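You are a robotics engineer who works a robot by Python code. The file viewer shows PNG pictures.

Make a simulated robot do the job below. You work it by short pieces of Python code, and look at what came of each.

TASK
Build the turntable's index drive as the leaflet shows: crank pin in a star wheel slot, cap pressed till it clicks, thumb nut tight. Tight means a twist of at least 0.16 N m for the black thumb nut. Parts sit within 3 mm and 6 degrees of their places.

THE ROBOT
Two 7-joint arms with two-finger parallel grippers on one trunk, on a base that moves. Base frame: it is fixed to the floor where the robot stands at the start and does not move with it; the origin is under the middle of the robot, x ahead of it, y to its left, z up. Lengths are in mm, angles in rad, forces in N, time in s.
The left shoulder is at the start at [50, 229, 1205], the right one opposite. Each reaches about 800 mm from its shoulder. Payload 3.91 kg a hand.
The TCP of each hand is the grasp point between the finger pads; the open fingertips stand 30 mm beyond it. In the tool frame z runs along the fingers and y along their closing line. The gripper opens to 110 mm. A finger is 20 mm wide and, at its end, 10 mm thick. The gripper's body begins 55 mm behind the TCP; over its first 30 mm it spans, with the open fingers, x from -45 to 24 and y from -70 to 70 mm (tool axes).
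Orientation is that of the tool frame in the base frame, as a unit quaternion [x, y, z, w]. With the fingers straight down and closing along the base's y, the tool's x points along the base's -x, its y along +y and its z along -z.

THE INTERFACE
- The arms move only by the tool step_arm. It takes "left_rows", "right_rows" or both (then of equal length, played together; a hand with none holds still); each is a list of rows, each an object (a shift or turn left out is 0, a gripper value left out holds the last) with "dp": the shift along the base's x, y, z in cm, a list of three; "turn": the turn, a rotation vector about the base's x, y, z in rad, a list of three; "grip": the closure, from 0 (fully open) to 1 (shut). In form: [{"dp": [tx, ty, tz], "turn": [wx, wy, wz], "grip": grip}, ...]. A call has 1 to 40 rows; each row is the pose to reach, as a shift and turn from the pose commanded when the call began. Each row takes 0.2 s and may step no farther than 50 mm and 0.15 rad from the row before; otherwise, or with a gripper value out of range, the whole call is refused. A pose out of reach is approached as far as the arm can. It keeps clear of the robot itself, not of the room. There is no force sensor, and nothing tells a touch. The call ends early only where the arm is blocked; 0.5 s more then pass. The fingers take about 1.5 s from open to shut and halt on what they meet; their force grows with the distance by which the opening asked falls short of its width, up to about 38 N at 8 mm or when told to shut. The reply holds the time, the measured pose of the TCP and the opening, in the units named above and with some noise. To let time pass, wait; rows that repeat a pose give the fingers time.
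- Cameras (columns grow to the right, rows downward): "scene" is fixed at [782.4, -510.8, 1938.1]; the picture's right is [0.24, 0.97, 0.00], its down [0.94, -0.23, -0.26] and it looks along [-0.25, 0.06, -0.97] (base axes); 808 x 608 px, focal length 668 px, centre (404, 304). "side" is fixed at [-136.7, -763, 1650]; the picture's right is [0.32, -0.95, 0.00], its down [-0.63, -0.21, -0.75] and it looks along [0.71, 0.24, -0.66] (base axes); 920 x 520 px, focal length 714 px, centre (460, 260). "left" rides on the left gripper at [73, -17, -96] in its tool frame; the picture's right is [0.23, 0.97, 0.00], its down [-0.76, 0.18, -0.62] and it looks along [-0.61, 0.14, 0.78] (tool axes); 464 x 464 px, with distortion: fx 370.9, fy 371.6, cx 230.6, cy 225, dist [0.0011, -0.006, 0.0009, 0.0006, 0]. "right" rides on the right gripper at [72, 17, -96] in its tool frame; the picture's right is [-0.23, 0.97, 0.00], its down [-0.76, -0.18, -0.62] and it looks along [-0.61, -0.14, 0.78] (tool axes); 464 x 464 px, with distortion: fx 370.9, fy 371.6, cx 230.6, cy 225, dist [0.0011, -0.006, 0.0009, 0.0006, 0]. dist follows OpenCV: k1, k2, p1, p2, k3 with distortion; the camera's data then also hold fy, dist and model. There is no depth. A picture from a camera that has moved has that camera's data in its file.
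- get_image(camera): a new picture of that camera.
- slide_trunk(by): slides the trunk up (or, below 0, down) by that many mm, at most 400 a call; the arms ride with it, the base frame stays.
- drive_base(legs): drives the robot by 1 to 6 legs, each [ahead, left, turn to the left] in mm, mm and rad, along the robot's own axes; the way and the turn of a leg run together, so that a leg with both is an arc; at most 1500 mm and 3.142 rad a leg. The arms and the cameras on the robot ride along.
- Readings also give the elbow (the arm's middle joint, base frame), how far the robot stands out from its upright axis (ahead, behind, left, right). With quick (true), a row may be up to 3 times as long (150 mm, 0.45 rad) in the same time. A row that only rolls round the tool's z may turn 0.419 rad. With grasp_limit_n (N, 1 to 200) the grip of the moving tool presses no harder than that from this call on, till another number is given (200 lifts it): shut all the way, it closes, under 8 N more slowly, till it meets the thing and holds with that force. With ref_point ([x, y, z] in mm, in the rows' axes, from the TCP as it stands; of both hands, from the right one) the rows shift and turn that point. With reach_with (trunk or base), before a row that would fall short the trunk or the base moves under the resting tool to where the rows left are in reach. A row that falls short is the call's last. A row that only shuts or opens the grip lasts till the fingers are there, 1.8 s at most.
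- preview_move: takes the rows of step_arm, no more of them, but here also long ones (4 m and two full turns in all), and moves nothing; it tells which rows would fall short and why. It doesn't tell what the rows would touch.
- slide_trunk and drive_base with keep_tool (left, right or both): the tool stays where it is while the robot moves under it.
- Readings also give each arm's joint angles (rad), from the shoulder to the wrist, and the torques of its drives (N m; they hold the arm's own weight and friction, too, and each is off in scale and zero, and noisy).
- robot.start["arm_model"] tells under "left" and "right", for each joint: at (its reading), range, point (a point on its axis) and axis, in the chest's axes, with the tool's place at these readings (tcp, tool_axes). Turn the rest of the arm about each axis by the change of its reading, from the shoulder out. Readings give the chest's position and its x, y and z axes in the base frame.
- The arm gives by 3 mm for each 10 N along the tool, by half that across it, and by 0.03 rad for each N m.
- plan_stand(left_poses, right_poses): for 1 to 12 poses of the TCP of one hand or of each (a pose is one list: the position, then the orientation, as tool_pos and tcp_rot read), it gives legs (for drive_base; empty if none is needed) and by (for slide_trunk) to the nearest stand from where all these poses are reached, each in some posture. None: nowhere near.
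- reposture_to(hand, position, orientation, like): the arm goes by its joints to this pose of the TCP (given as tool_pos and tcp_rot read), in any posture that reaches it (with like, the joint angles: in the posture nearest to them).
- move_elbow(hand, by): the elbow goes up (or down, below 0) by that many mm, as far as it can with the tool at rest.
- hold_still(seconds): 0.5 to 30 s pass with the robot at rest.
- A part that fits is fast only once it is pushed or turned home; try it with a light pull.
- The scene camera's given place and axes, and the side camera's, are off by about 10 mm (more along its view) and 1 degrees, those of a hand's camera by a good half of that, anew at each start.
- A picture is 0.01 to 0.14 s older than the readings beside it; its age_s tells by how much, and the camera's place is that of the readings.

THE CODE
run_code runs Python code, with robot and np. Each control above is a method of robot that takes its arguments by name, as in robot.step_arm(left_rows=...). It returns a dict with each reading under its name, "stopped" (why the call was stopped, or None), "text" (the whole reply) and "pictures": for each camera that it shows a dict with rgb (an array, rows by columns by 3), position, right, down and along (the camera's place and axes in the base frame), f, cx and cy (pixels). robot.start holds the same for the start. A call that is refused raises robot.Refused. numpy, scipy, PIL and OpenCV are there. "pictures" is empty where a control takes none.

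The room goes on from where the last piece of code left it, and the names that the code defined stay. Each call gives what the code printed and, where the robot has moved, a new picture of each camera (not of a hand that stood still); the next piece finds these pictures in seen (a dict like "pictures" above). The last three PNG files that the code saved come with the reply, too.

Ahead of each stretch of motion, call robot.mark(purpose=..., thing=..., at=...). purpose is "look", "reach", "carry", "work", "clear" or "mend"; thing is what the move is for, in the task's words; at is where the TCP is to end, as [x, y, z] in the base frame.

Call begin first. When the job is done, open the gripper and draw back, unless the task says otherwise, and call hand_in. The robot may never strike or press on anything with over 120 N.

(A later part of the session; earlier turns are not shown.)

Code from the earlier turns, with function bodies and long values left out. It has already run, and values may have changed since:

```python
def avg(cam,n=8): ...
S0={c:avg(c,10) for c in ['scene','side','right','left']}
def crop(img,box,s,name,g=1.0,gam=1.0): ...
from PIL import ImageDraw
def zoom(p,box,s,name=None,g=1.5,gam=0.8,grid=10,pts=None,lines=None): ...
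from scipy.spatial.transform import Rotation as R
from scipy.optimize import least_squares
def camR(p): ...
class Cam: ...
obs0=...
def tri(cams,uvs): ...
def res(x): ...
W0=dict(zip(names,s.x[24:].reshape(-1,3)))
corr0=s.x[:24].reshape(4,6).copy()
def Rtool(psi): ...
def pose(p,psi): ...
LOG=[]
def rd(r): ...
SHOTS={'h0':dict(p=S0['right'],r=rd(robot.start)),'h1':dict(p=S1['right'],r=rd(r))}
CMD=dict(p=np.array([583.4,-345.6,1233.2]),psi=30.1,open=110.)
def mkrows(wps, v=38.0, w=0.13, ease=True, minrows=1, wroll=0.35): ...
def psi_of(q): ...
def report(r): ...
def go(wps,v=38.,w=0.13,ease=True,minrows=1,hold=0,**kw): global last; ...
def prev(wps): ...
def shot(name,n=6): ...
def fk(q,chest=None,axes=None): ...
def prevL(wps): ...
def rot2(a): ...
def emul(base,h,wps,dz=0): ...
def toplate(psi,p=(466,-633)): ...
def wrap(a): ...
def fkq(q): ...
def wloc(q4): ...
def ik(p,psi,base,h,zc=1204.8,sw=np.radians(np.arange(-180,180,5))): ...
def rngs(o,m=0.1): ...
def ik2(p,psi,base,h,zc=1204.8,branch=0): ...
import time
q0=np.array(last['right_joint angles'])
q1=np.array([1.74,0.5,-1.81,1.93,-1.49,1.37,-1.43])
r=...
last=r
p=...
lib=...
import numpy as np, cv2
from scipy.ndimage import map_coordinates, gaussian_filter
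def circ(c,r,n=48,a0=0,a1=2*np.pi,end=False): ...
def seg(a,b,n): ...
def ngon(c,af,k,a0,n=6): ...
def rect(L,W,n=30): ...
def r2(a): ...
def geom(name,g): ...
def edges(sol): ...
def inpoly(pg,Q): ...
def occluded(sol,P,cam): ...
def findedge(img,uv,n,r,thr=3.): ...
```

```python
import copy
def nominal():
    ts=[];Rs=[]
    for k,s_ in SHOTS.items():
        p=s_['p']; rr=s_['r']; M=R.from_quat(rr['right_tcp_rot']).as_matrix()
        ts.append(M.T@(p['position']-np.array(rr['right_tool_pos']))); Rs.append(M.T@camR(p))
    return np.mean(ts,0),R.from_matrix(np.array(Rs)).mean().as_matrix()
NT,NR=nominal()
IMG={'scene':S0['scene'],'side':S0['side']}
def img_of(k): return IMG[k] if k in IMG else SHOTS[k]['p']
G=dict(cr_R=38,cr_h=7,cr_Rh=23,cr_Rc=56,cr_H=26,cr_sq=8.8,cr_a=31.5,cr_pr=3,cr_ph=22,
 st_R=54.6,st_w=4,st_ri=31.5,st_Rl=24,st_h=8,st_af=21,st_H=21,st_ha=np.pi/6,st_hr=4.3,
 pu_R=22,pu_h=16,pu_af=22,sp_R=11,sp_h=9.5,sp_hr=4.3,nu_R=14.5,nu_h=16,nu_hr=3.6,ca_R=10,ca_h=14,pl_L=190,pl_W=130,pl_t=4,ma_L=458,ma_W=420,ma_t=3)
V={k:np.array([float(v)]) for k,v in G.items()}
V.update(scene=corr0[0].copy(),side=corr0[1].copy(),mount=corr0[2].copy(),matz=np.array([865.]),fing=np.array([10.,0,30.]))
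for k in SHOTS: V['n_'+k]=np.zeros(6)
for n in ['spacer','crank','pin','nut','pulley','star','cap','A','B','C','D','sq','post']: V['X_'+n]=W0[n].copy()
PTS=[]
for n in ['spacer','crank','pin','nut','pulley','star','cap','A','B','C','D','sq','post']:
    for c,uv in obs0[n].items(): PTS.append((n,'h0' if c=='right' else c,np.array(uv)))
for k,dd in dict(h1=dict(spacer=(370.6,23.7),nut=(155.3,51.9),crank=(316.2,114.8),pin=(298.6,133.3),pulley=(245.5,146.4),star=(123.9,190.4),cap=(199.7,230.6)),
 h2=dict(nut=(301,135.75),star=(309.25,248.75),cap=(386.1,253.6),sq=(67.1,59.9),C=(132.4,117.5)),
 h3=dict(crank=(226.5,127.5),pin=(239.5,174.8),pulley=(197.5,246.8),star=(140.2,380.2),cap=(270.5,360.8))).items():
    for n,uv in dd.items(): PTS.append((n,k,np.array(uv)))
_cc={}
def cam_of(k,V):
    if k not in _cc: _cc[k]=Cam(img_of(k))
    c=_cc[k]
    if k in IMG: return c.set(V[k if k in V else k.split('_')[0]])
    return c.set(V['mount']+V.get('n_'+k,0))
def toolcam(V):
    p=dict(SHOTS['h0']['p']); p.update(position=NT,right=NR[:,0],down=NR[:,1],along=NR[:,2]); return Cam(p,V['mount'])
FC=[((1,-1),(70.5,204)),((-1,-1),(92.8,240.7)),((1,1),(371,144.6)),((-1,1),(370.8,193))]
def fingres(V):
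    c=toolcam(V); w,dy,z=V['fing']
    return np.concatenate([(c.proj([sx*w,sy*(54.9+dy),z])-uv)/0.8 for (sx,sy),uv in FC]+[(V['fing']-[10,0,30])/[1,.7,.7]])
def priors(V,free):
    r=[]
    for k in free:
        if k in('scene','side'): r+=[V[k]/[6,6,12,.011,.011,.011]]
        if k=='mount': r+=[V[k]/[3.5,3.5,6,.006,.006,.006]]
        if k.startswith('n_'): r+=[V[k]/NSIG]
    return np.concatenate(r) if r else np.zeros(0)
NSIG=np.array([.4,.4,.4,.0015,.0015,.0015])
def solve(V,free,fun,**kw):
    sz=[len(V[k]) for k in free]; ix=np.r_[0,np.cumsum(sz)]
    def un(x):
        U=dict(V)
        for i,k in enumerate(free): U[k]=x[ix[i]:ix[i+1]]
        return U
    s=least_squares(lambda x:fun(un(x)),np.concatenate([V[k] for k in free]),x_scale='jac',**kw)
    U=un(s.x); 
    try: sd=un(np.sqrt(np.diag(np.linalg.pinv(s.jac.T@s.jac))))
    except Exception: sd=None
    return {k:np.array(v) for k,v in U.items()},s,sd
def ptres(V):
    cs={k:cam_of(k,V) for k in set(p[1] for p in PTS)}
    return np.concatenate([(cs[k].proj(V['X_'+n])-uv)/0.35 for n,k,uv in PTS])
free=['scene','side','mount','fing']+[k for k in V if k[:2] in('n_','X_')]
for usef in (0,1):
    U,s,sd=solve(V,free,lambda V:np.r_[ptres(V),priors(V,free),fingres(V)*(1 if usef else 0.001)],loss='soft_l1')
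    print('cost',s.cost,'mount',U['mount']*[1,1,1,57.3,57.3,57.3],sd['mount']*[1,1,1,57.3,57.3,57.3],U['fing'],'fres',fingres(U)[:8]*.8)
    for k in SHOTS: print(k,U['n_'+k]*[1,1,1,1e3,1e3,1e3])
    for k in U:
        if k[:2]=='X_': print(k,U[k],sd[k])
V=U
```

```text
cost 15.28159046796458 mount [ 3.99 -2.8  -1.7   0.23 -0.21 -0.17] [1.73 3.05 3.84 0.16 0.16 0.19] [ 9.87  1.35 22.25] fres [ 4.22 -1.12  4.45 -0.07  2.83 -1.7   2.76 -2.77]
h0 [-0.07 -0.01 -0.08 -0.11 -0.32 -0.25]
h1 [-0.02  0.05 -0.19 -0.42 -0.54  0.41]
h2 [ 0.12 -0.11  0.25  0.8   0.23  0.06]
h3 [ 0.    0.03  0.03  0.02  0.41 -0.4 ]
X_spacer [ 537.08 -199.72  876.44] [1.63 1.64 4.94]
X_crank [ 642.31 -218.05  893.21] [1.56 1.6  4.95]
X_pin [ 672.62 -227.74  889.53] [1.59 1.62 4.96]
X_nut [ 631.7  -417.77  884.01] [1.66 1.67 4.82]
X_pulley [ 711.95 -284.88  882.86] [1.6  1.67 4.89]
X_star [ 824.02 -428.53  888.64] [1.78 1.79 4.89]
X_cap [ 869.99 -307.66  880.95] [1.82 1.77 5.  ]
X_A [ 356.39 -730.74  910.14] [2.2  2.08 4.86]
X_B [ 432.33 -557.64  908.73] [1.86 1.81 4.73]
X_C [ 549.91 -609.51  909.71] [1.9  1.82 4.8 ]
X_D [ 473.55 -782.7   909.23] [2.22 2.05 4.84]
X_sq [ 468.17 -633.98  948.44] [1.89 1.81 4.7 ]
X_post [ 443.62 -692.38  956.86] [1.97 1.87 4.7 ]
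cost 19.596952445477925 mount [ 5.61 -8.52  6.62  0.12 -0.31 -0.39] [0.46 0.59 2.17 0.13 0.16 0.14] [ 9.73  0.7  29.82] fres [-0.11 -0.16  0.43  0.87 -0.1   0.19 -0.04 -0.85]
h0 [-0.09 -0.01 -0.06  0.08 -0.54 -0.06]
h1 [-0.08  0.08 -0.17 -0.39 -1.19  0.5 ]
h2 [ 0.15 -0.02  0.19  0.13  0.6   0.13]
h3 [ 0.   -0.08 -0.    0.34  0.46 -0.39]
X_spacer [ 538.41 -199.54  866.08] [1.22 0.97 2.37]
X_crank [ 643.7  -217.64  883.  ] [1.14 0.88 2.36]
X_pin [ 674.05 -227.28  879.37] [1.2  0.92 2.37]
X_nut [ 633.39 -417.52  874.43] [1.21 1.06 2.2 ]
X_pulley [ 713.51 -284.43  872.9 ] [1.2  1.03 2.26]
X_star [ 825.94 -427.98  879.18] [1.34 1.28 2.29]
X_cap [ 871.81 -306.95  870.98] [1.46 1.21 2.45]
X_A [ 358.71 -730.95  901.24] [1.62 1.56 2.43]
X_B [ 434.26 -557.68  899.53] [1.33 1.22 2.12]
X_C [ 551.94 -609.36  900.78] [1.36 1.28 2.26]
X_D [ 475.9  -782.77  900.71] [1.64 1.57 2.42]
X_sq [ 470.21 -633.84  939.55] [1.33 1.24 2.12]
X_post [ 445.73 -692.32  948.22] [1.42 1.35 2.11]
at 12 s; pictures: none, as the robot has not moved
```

```python
FL=np.diag([-1.,1,-1])
def hand_of(k,V):
    # hand frame (x ahead of the camera, z up) in the world, from the fitted camera pose
    c=cam_of(k,V); t=toolcam(V); Rt=c.R@t.R.T; return Rt@FL, c.t-Rt@t.t
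def gdict(V): return {k:V[k][0] for k in G}
def pose_of(inst,k,V):
    x=V[inst['key']]
    if inst['mode']=='mat': return R.from_euler('z',x[2]).as_matrix(),np.array([x[0],x[1],V['matz'][0]])
    Rm=R.from_euler('z',x[3]).as_matrix()
    if len(x)==6: Rm=R.from_rotvec([x[4],x[5],0]).as_matrix()@Rm
    if inst['mode']=='world': return Rm,np.array(x[:3])
    Rh,th=hand_of(k,V); return Rh@Rm,Rh@x[:3]+th
INST={n:dict(model=n,key='P_'+n,mode='mat') for n in ['crank','star','pulley','spacer','nut','cap','mat']}
INST['plate']=dict(model='plate',key='P_plate',mode='world')
def fingsol(op):
    o=op/2
    return [(np.array([[-11.5,s*(o+.3)],[11.5,s*(o+.3)],[11.5,s*(o+13)],[-11.5,s*(o+13)]]),-31,0,'t') for s in(1,-1)]+[(np.array([[-12.5,s*(o+.3)],[12.5,s*(o+.3)],[12.5,s*(o+24)],[-12.5,s*(o+24)]]),-8,56,'t') for s in(1,-1)]
def occ2(sol,P,cam):
    oc=np.zeros(len(P),bool)
    for pg,z0,z1,fl in sol:
        lo=np.r_[pg.min(0),z0]; hi=np.r_[pg.max(0),z1]; d=cam-P; d[np.abs(d)<1e-9]=1e-9
        a=(lo-P)/d; b=(hi-P)/d; t0=np.minimum(a,b).max(1); t1=np.maximum(a,b).min(1); oc|=(t1>np.maximum(t0,0.002))&(t0<1)
    return oc
SEE={}   # picture -> list of instances
MASK={}
def visible(k,n,V):
    g=gdict(V); c=cam_of(k,V); inst=INST[n]; sol=geom(inst['model'],g); P,T,O=edges(sol); Rm,t=pose_of(inst,k,V)
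    ok=~occluded(sol,P,Rm.T@(c.t-t)); Pw=P@Rm.T+t
    for m in SEE[k]:
        if m!=n and INST[m]['model']!='mat':
            R2,t2=pose_of(INST[m],k,V); ok&=~occluded(geom(INST[m]['model'],g),(Pw-t2)@R2,R2.T@(c.t-t2))
    if k not in IMG:
        Rh,th=hand_of(k,V); ok&=~occ2(fingsol(SHOTS[k]['r']['right_opening']),(Pw-th)@Rh,Rh.T@(c.t-th))
    c=cam_of(k,V); uv=c.proj(Pw); H,W=img_of(k)['rgb'].shape[:2]
    ok&=(uv[:,0]>3)&(uv[:,0]<W-4)&(uv[:,1]>3)&(uv[:,1]<H-4)&((Pw-c.t)@c.R[:,2]>20)
    if k not in IMG: ok&=uv[:,1]<398-uv[:,0]*52/464
    for b in MASK.get(k,[]): ok&=~((uv[:,0]>b[0])&(uv[:,0]<b[2])&(uv[:,1]>b[1])&(uv[:,1]<b[3]))
    d=c.proj(Pw+(T@Rm.T)*.01)-uv; d/=np.linalg.norm(d,axis=1,keepdims=True)+1e-12
    return ok,uv,np.c_[-d[:,1],d[:,0]],O,np.linalg.norm(c.proj(Pw+T@Rm.T)-uv,axis=1)
_im={}
def eimg(k):
    if k not in _im: _im[k]=gaussian_filter(255*(img_of(k)['f32']/255)**.8,(.5,.5,0))
    return _im[k]
def match(V,r,keys=None,only=None,thr=3.):
    M=[]
    for k in (keys or SEE):
        for n in SEE[k]:
            if only and n not in only: continue
            ok,uv,nr,O,ln=visible(k,n,V); i=np.where(ok)[0]
            if len(i)==0: continue
            # drop samples that have another, different model edge very near
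            D=np.linalg.norm(uv[i][:,None]-uv[i][None],axis=-1); near=((D<2.0)&(O[i][:,None]!=O[i][None])).any(1)
            s_,good,st=findedge(eimg(k),uv[i],nr[i],r,thr); good&=~near; i=i[good]
            if len(i): M.append((k,n,i,uv[i]+nr[i]*s_[good][:,None],nr[i],np.sqrt(np.clip(ln[i],.3,4)/4)*np.clip(st[good]/12,.3,1)))
    return M
def edgeres(V,M,sig=.4):
    g=gdict(V); E={}; out=[]
    for k,n,i,q,nr,w in M:
        m=INST[n]['model']
        if m not in E: E[m]=edges(geom(m,g))[0]
        Rm,t=pose_of(INST[n],k,V); out.append(((cam_of(k,V).proj(E[m][i]@Rm.T+t)-q)*nr).sum(1)*w/sig)
    return np.concatenate(out)
def overlay(k,V,box,s,name,g=1.8,extra=None):
    im=zoom(img_of(k),box,s,None,g=g,grid=20,pts=extra); d=ImageDraw.Draw(im)
    for n in SEE[k]:
        ok,uv,_,_,_=visible(k,n,V)
        for u,v in uv[ok]:
            x,y=(u-int(box[0])+.5)*s,(v-int(box[1])+.5)*s; d.ellipse([x-1,y-1,x+1,y+1],fill=(0,255,0) if INST[n]['model']!='cap' else (255,0,255))
    im.save(name)
for n in ['crank','star','pulley','spacer','nut','cap']: V['P_'+n]=np.r_[V['X_'+n][:2],0.]
V['matz']=np.array([857.]); V['P_crank'][2]=np.radians(-17.6)
c=cam_of('h1',V); a=c.onz((134.5,155),865)[:2]-V['P_star'][:2]; V['P_star'][2]=np.arctan2(a[1],a[0])
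c=cam_of('h3',V); a=c.onz((215.8,246.3),873)[:2]-V['P_pulley'][:2]; V['P_pulley'][2]=np.arctan2(a[1],a[0])+np.pi/6
ctr=np.mean([V['X_'+n] for n in 'ABCD'],0); a=V['X_A']+V['X_D']-V['X_B']-V['X_C']; V['P_plate']=np.r_[ctr,np.arctan2(a[1],a[0])]
parts=['crank','star','pulley','spacer','nut','cap']
SEE.update(scene=parts+['plate'],side=parts+['plate'],h0=parts+['plate'],h1=parts,h2=['crank','star','nut','cap','plate'],h3=['crank','star','pulley','cap'])
overlay('h3',V,(60,20,320,400),3.5,'a.png'); overlay('h1',V,(70,0,400,250),4.5,'b.png'); overlay('side',V,(230,160,630,480),4,'c.png')
```

```text
at 12 s; pictures: a.png, b.png, c.png
```

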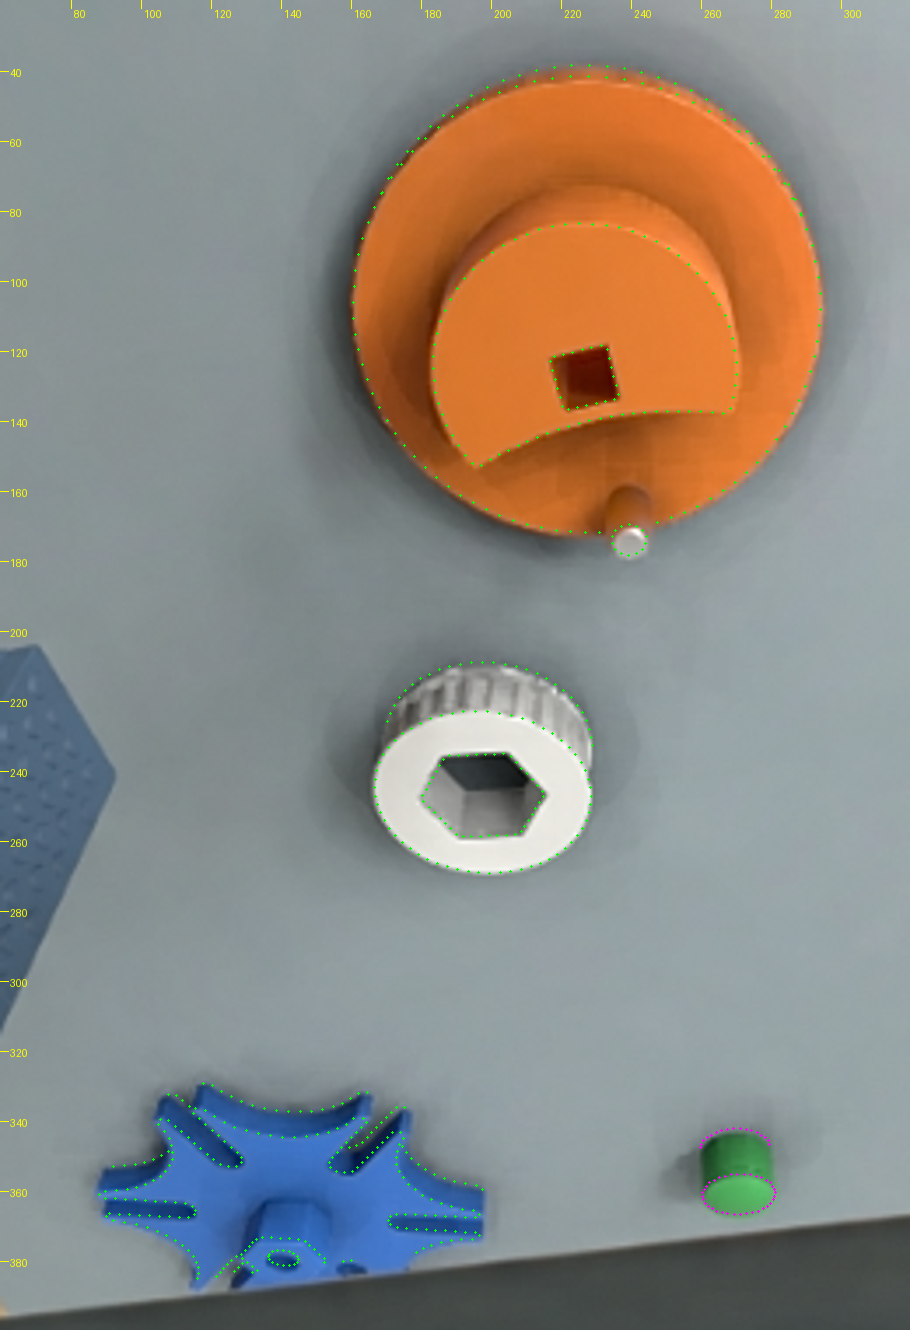

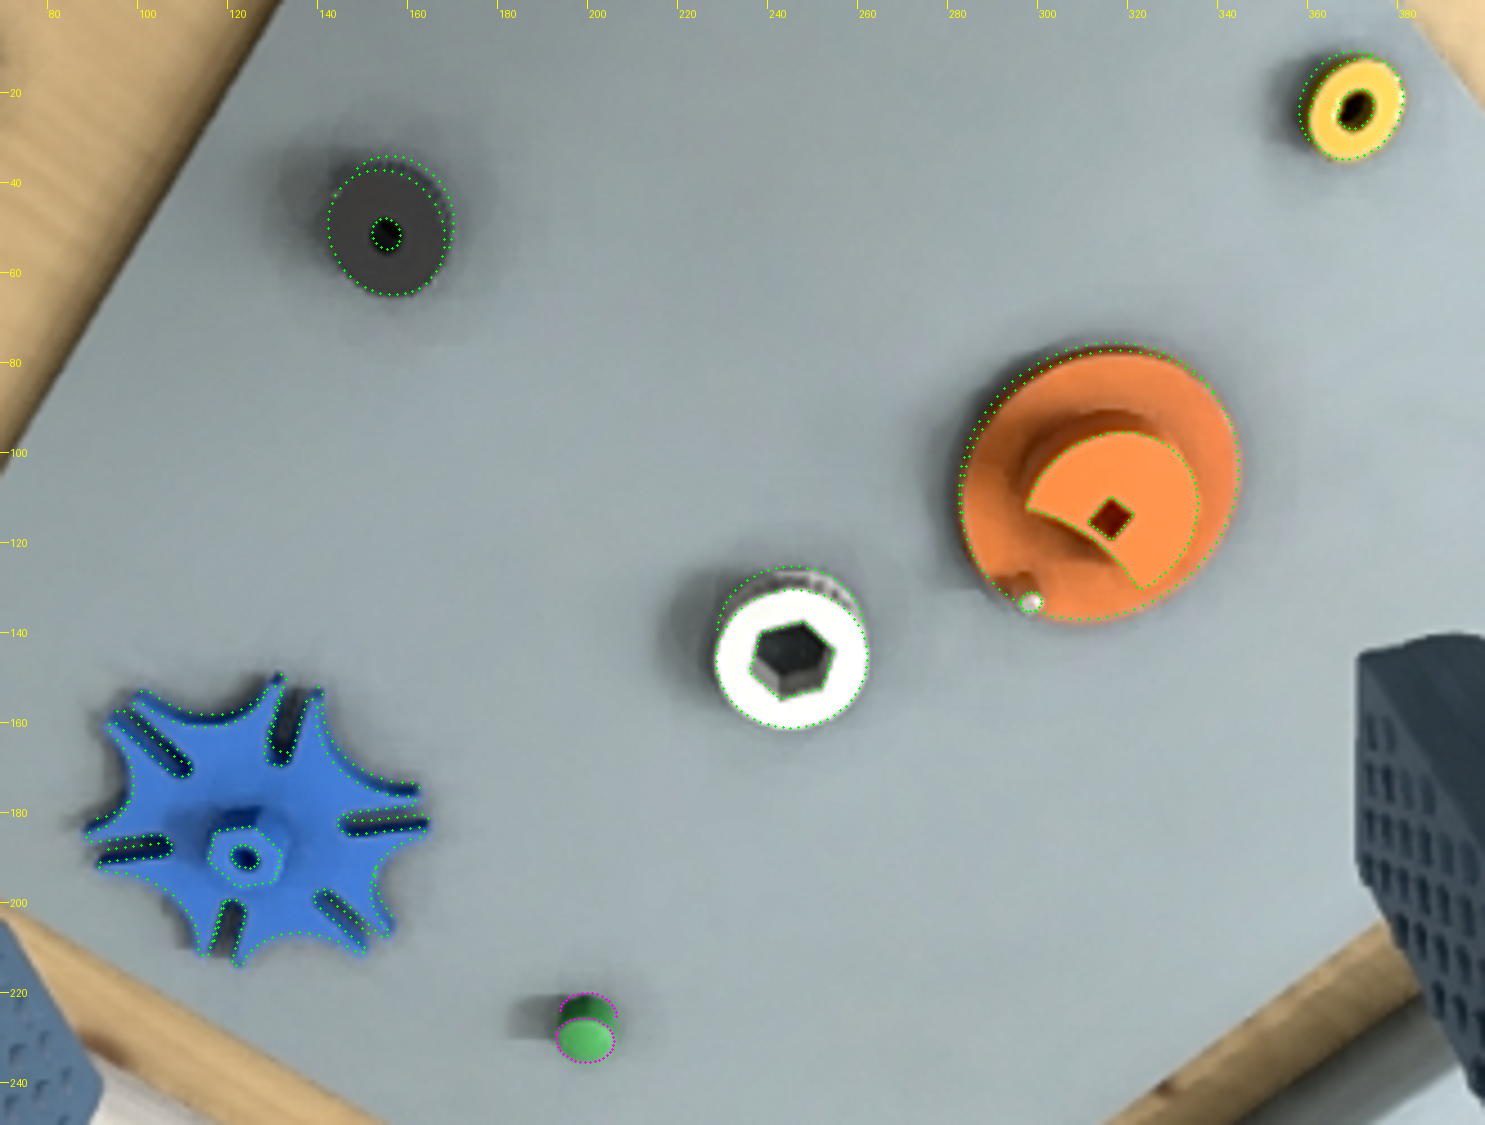

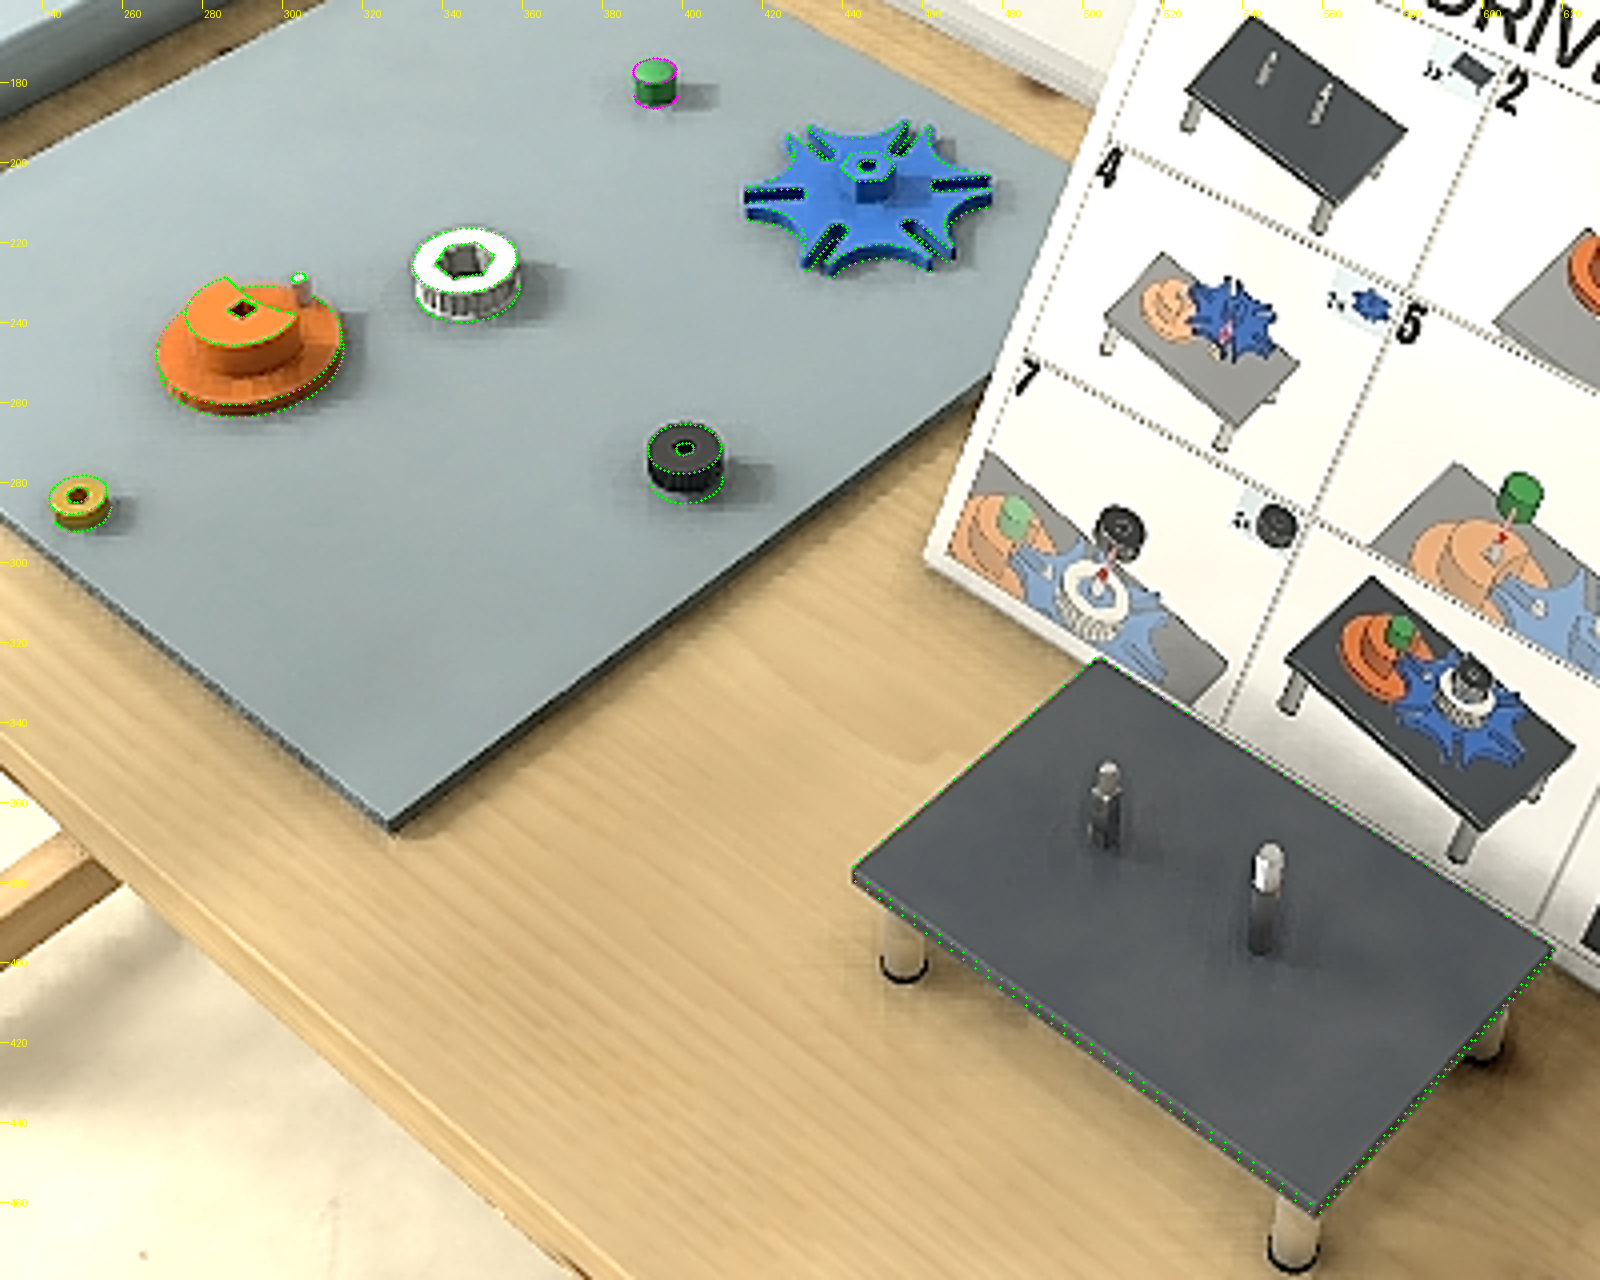

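```python
lib=lib.replace("(circ((0,0),g['nu_R'],44),0,g['nu_h'],'tb')","(circ((0,0),g['nu_R'],44),g['nu_n'],g['nu_h'],'tb')"); exec(lib)
G['nu_n']=5; V['nu_n']=np.array([5.]); V['nu_h'][0]=17.4; V['st_H'][0]=22
PTS=[p for p in PTS if p[0] in('sq','post')]
def gprior(V,free): return np.array([(V[k][0]-G[k])/(2. if k!='st_ha' else .01) for k in free if k in G]+[V['P_'+n][2]/.1 for n in('spacer','nut','cap') if 'P_'+n in free])
def fullfit(V,free,rs=(2.5,1.5,1.2),keys=None,only=None,extra=None,nfev=8):
    for r_ in rs:
        M=match(V,r_,keys,only)
        f=lambda V:np.r_[edgeres(V,M),ptres(V),priors(V,free),fingres(V),gprior(V,free),extra(V) if extra else []]
        V,s,sd=solve(V,free,f,loss='soft_l1',max_nfev=nfev)
    e=edgeres(V,M); print('edges',len(e),'rms',e.std().round(2),'cost',round(s.cost,1)); return V,sd,M
def show(V,sd,free):
    for k in free:
        m=np.array([1,1,1,57.3,57.3,57.3]) if len(V[k])==6 else np.array([1,1,57.3]) if (len(V[k])==3 and k[:2]=='P_') else np.array([1,1,1,57.3]) if len(V[k])==4 else 1
        if k in G: print('%s=%.2f'%(k,V[k][0]),end=' ')
        else: print(k,V[k]*m,'+-',sd[k]*m)
    print()
gfree=[k for k in G if k[:2]!='ma']
free=['scene','side','mount','fing','matz','X_sq','X_post']+['n_'+k for k in SHOTS]+['P_'+n for n in parts+['plate']]+gfree
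t0=time.time(); V,sd,M=fullfit(V,free); print(time.time()-t0); show(V,sd,free)
overlay('h3',V,(60,20,320,400),3.5,'a.png')
```

```text
edges 3971 rms 0.35 cost 227.8
32.831443548202515
scene [ 5.19  1.8   6.68 -0.43  0.02  1.37] +- [3.5  3.73 2.26 0.2  0.18 0.11]
side [ 1.88 -1.01  9.35 -0.24  0.35 -0.23] +- [2.13 1.43 2.37 0.06 0.1  0.08]
mount [ 5.45 -8.51  6.18  0.12 -0.25 -0.36] +- [0.27 0.54 1.91 0.06 0.08 0.09]
fing [ 9.76  0.87 29.84] +- [0.27 0.74 0.72]
matz [859.34] +- [1.66]
X_sq [ 470.37 -632.91  940.29] +- [1.1  0.77 1.75]
X_post [ 445.82 -691.55  948.86] +- [1.2  0.88 1.81]
n_h0 [-0.01 -0.03  0.02  0.   -0.03  0.02] +- [0.38 0.36 0.37 0.05 0.06 0.06]
n_h1 [-0.09  0.04 -0.4  -0.04 -0.04  0.01] +- [0.39 0.36 0.4  0.06 0.07 0.05]
n_h2 [ 0.18 -0.07  1.03  0.03  0.06  0.04] +- [0.41 0.36 0.57 0.06 0.06 0.05]
n_h3 [-0.06  0.01 -0.17  0.02  0.   -0.06] +- [0.38 0.35 0.41 0.06 0.06 0.06]
P_crank [ 643.29 -217.34  -17.47] +- [0.94 0.6  0.19]
P_star [ 825.34 -427.2   174.45] +- [1.03 0.73 0.12]
P_pulley [ 712.84 -284.03   94.13] +- [0.93 0.62 0.93]
P_spacer [ 538.12 -199.03    0.02] +- [0.99 0.58 5.73]
P_nut [ 633.14 -416.94   -0.01] +- [0.95 0.56 5.73]
P_cap [ 870.92 -306.5    -0.03] +- [1.03 0.8  5.73]
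P_plate [ 454.95 -669.53  903.05 -113.58] +- [1.15 0.81 1.73 0.12]
cr_R=37.83 cr_h=7.12 cr_Rh=23.41 cr_Rc=56.05 cr_H=25.12 cr_sq=8.83 cr_a=31.59 cr_pr=2.95 cr_ph=21.60 st_R=55.31 st_w=4.42 st_ri=32.14 st_Rl=23.07 st_h=7.11 st_af=21.63 st_H=20.79 st_ha=0.53 st_hr=4.11 pu_R=21.97 pu_h=14.98 pu_af=22.62 sp_R=10.77 sp_h=8.18 sp_hr=4.17 nu_R=14.67 nu_h=15.99 nu_hr=3.91 ca_R=9.86 ca_h=13.33 pl_L=188.52 pl_W=128.28 pl_t=3.19 nu_n=4.42
at 12 s; pictures: a.png
```

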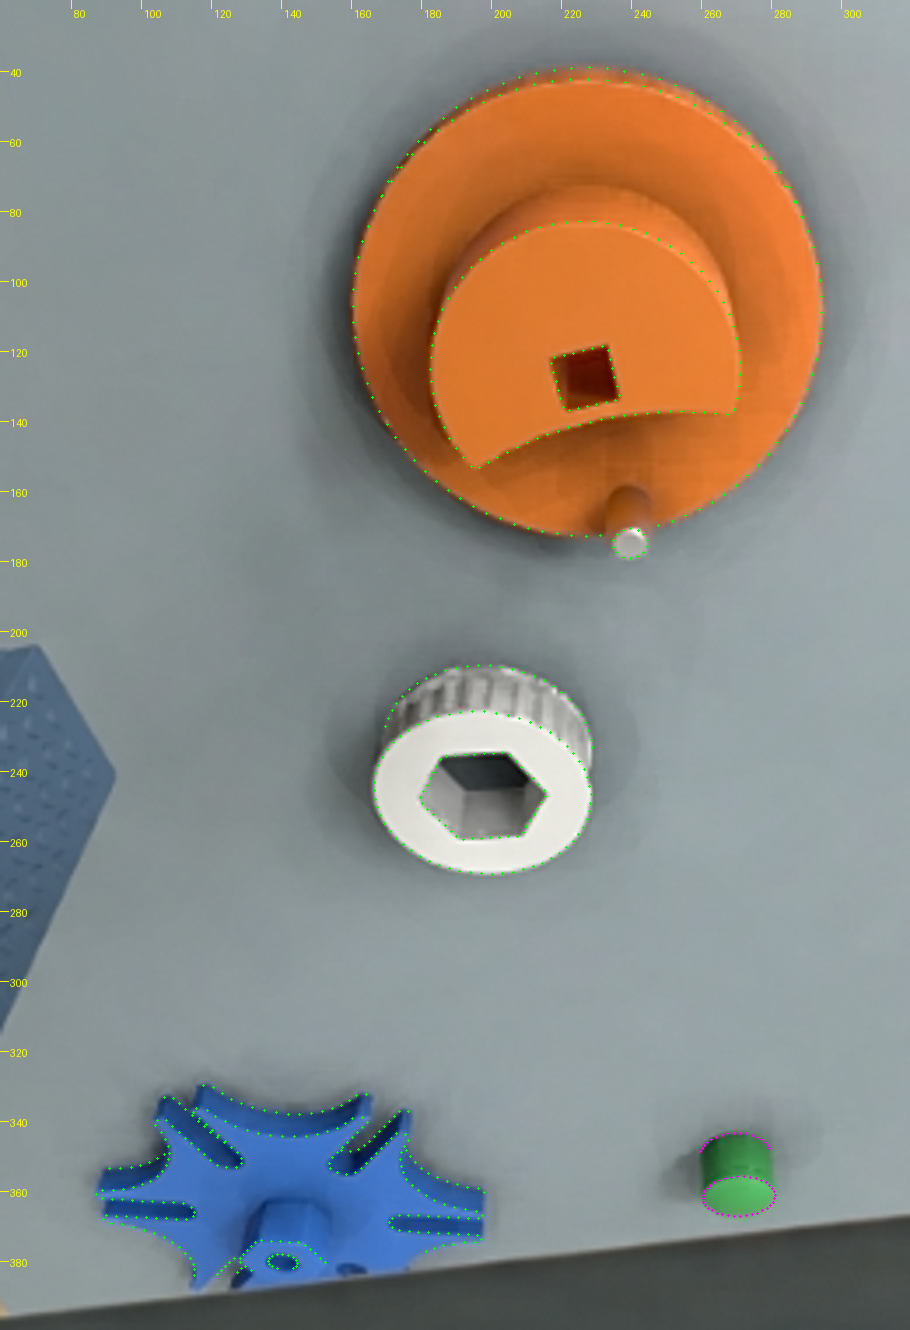

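```python
def hp(k):
    Rh,th=hand_of(k,V); e=R.from_matrix(Rh).as_euler('ZYX',degrees=True); return np.r_[th,e]
for k in SHOTS: print(k,hp(k),SHOTS[k]['r']['right_tool_pos'])
robot.mark(purpose='reach',thing='crank',at=[643.3,-217.3,902])
go([([643.3,-217.0,940],-17.5,64),([643.3,-217.0,902],-17.5,62)],v=25)
p=shot('h4',8); V['n_h4']=np.zeros(6); SEE['h4']=['crank','pulley']; print(hp('h4')); overlay('h4',V,(0,60,464,420),3,'a.png')
```

```text
h0 [ 248.18 -334.7  1232.86    0.01    0.06    0.06] [247.5, -334.7, 1232.7]
h1 [ 583.2  -346.26 1233.08   30.06    0.02    0.05] [583.4, -345.6, 1233.4]
h2 [ 488.4  -477.27 1233.26   -0.49    0.03    0.1 ] [488.4, -476.8, 1233.1]
h3 [ 639.51 -217.48  984.68  -17.88   -0.03   -0.  ] [639.2, -218.3, 985.1]
t 12.9 stop None tcp [644.2, -214.7, 914.5] psi -17.49 tilt [0.005, 0.0195] open 61.9 | cmd [ 643.3 -217.   902. ] -17.5
   q [1.524, 0.48, -1.859, 1.854, -1.702, 1.265, -1.445] tau [5.35, -0.82, -0.64, -0.89, -0.57, -0.31, 0.09] chest [242.2, -140.4, 1209.1]
[ 644.73 -215.85  913.81  -17.61   -0.      1.32]
at 13 s; pictures: scene, right, side, a.png
```

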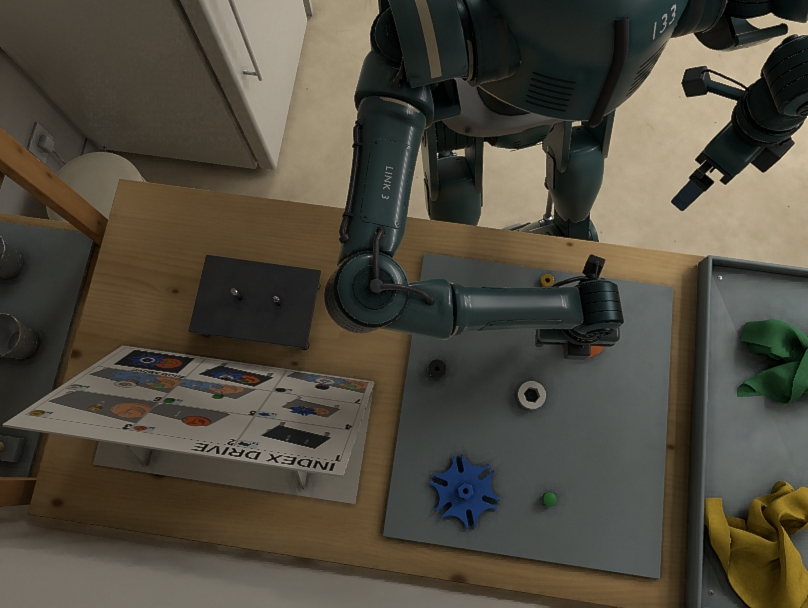

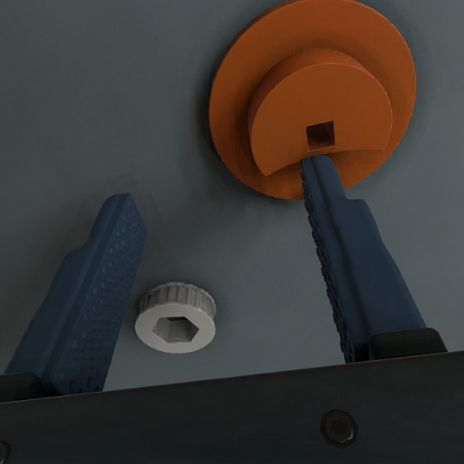

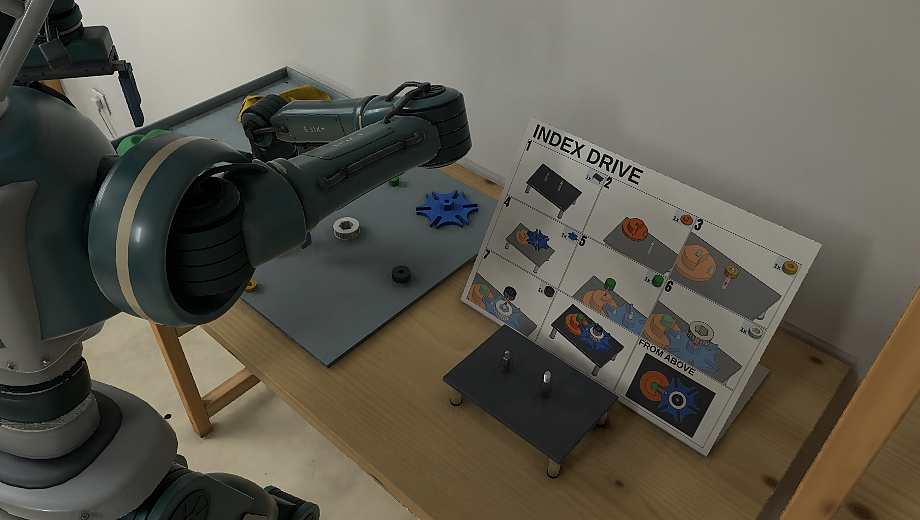

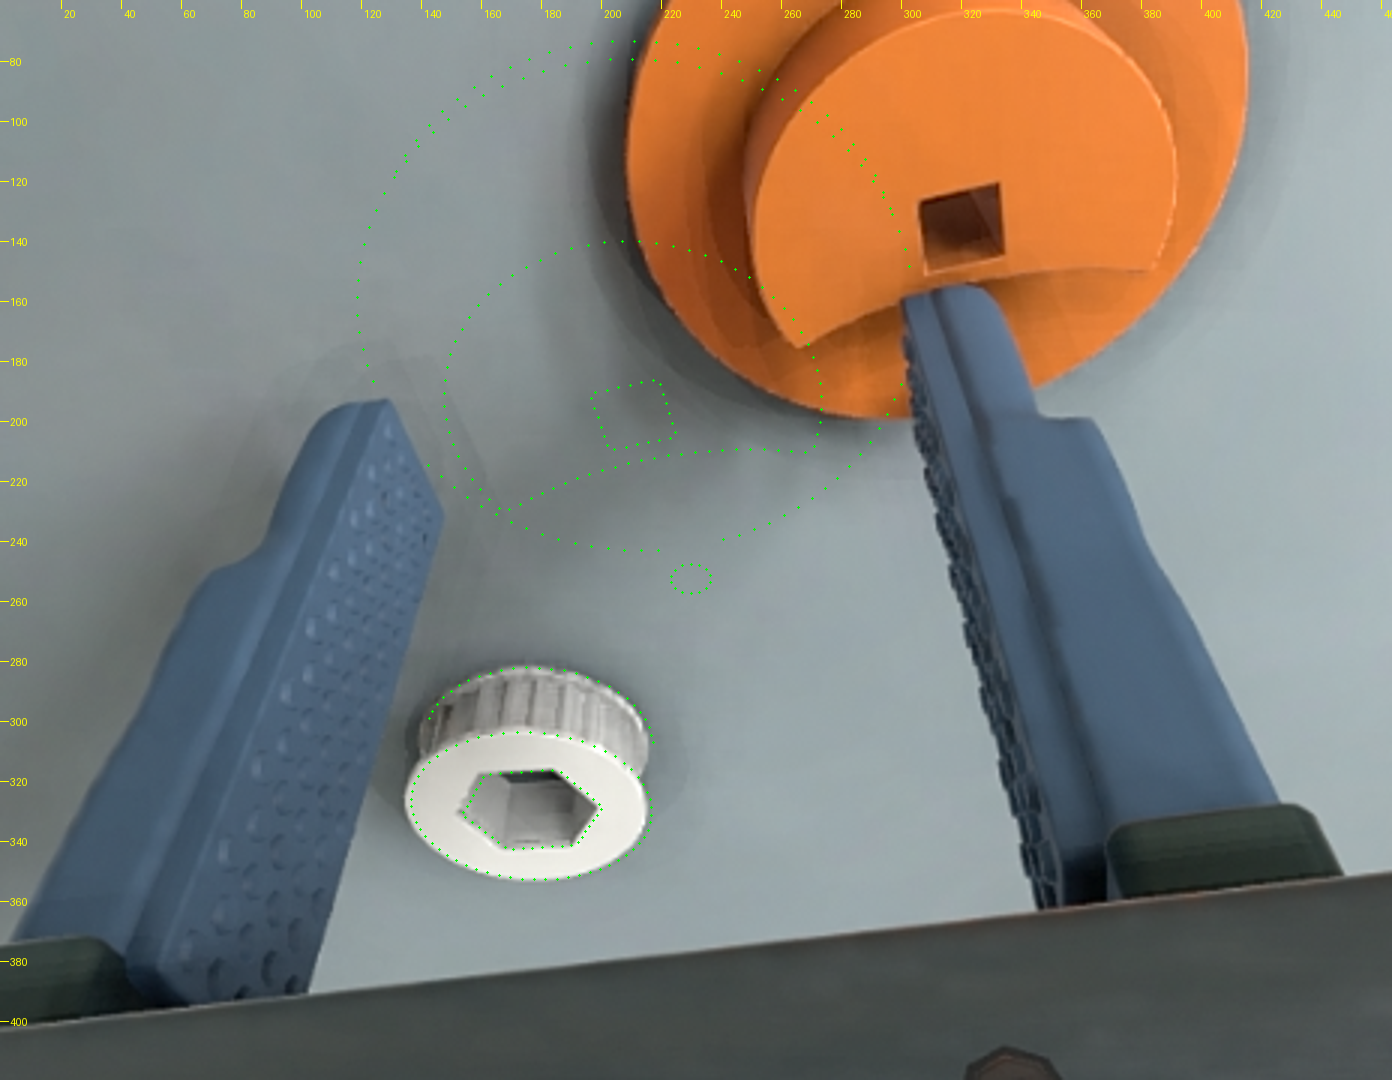

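```python
c=cam_of('h4',V); a=c.onz((320,135.5),884.4); print(a)
V['P_crank2']=np.array([a[0],a[1],np.radians(-17.5)]); INST['crank2']=dict(model='crank',key='P_crank2',mode='mat'); SEE['h4']=['crank2','pulley']
V,sd,M=fullfit(V,['P_crank2','n_h4'],rs=(6,4,2,1.2),keys=['h4']); show(V,sd,['P_crank2','n_h4'])
Rh,th=hand_of('h4',V); x=V['P_crank2']; pin=np.r_[x[:2]+31.6*np.array([np.cos(x[2]),np.sin(x[2])]),V['matz'][0]+21.6]
print('pin in hand',Rh.T@(pin-th))
overlay('h4',V,(100,0,464,300),4,'a.png')
sc=avg('scene',4); zoom(sc,(400,240,680,560),4,'b.png')
```

```text
[ 640.97 -172.62  884.4 ]
edges 286 rms 0.75 cost 68.4
P_crank2 [ 641.62 -172.19  -16.54] +- [0.21 0.15 0.26]
n_h4 [0.03 0.22 0.24 0.   0.26 0.04] +- [0.31 0.18 0.14 0.04 0.07 0.08]

pin in hand [ 15.04  39.86 -33.91]
at 13 s; pictures: a.png, b.png
```

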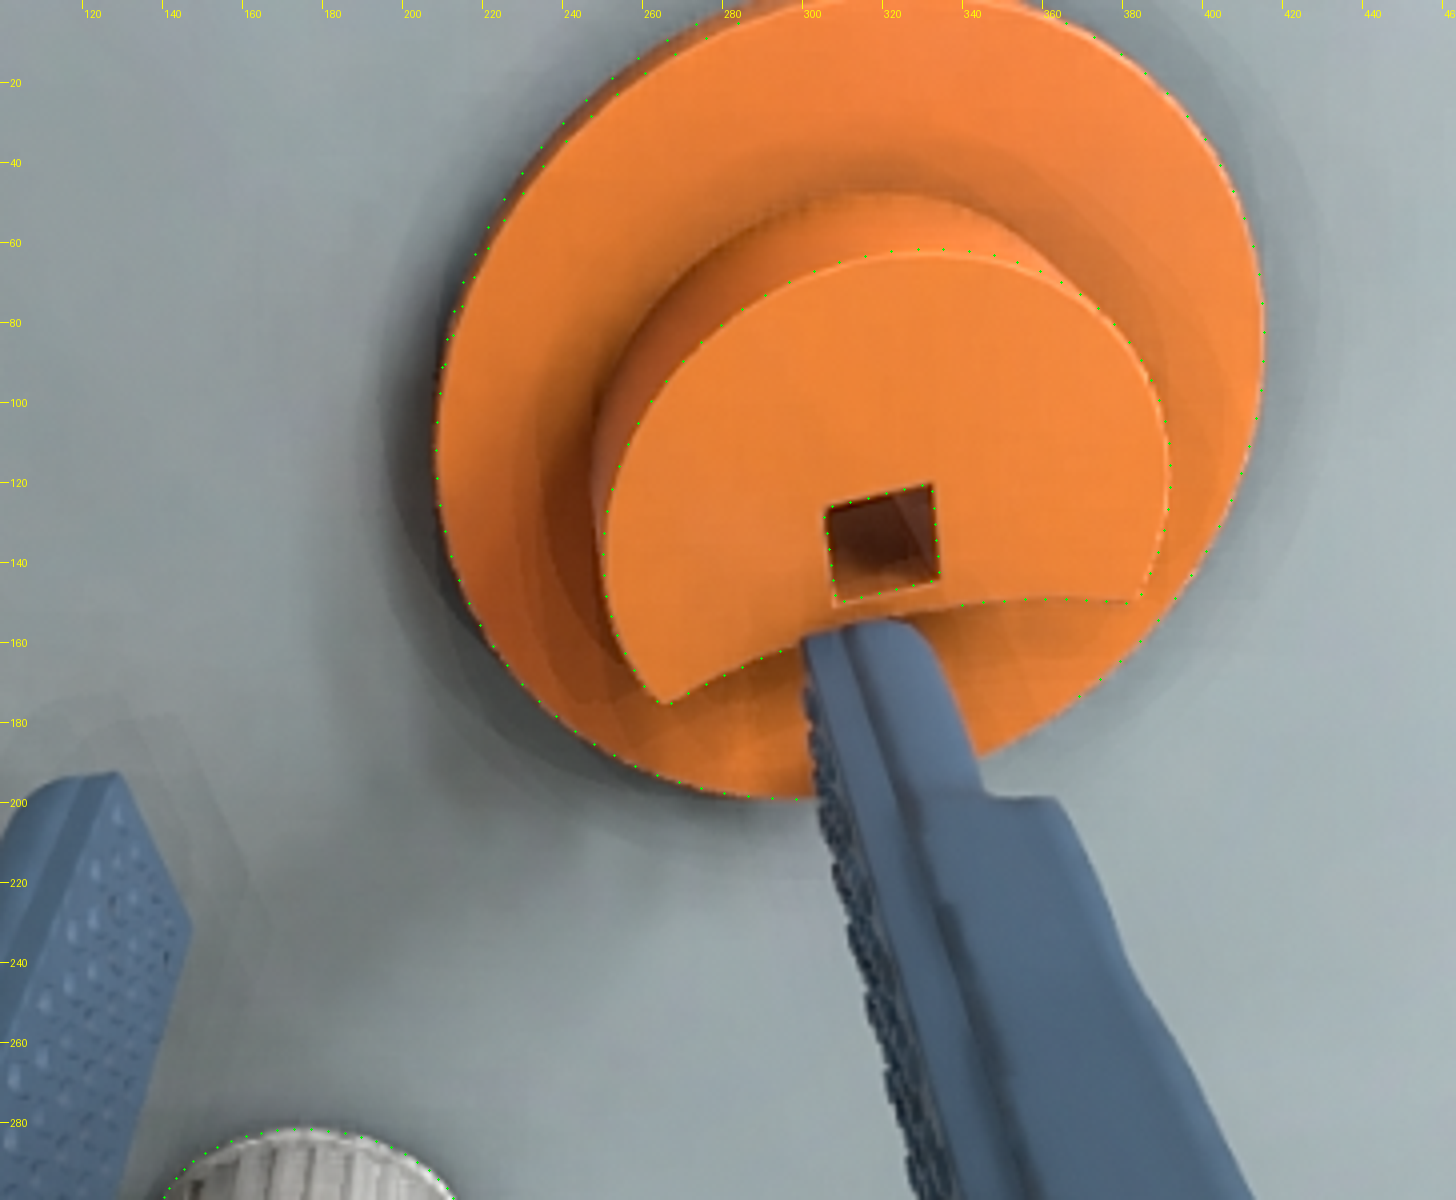

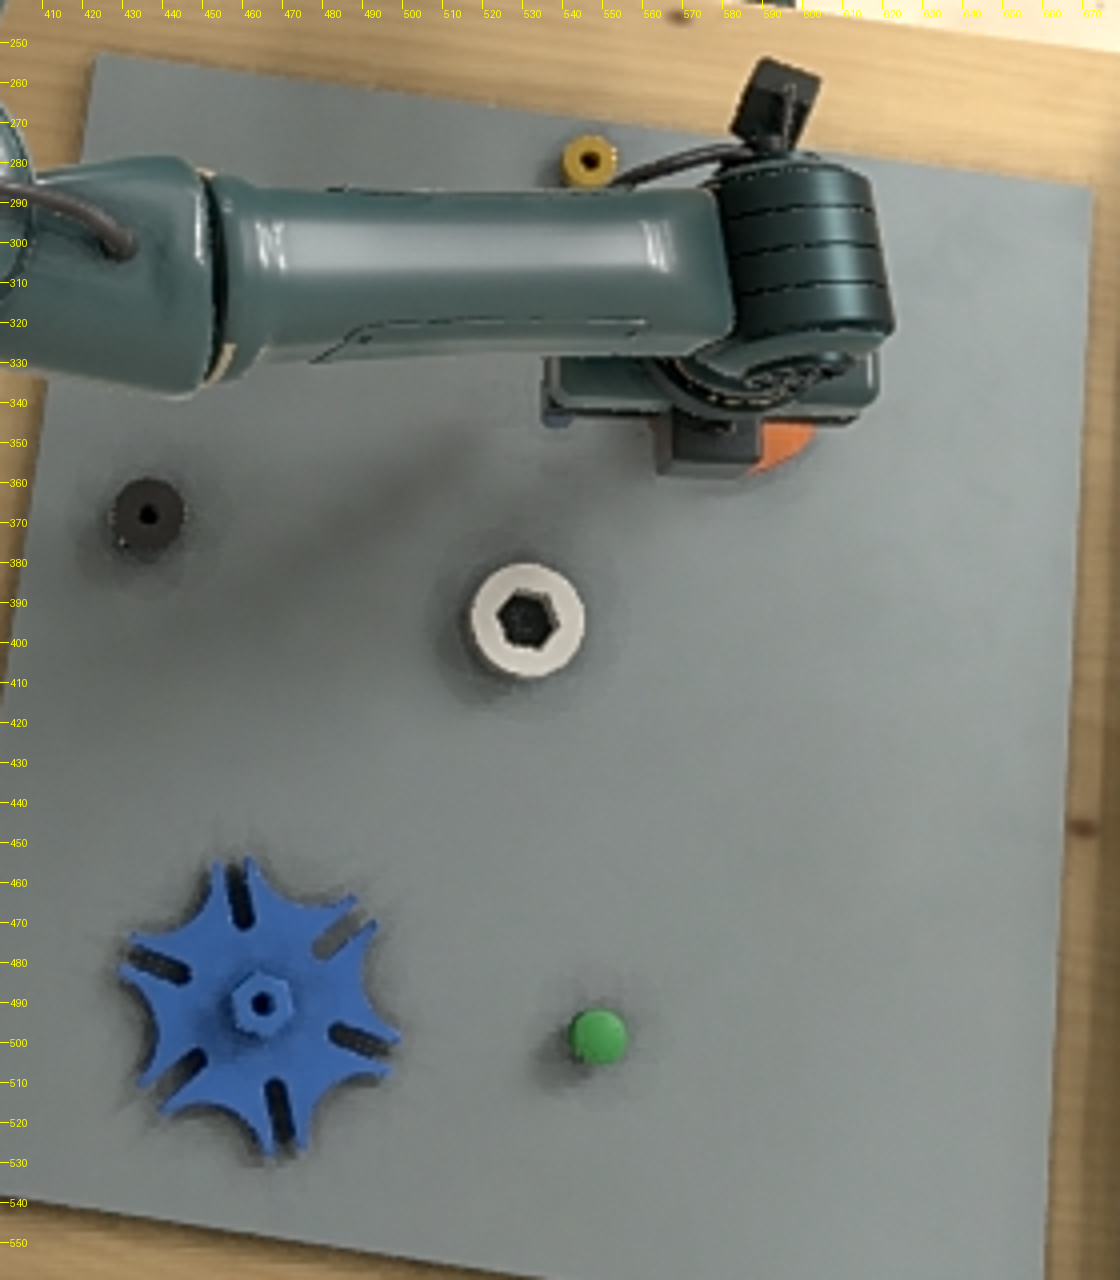

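```python
robot.mark(purpose='mend',thing='crank',at=[641.6,-172.2,930])
go([([643.3,-217,930],-17.5,64),([642.5,-200,936],-17,66),([641.4,-172.0,930],-16.5,66)],v=18)
p=shot('h5',8); V['n_h5']=np.zeros(6); SEE['h5']=['crank2','pulley']; print(hp('h5')); overlay('h5',V,(0,60,464,420),3,'a.png')
```

```text
t 14.7 stop None tcp [641.3, -172.7, 930.1] psi -16.44 tilt [-0.0017, 0.0023] open 65.5 | cmd [ 641.4 -172.   930. ] -16.5
   q [1.566, 0.342, -1.838, 1.799, -1.637, 1.311, -1.395] tau [17.71, -0.63, 7.03, 0.97, 0.05, -0.13, -0.01] chest [243.1, -139.8, 1205.8]
[ 642.6  -172.25  929.74  -16.52    0.12    0.  ]
at 15 s; pictures: scene, right, side, a.png
```

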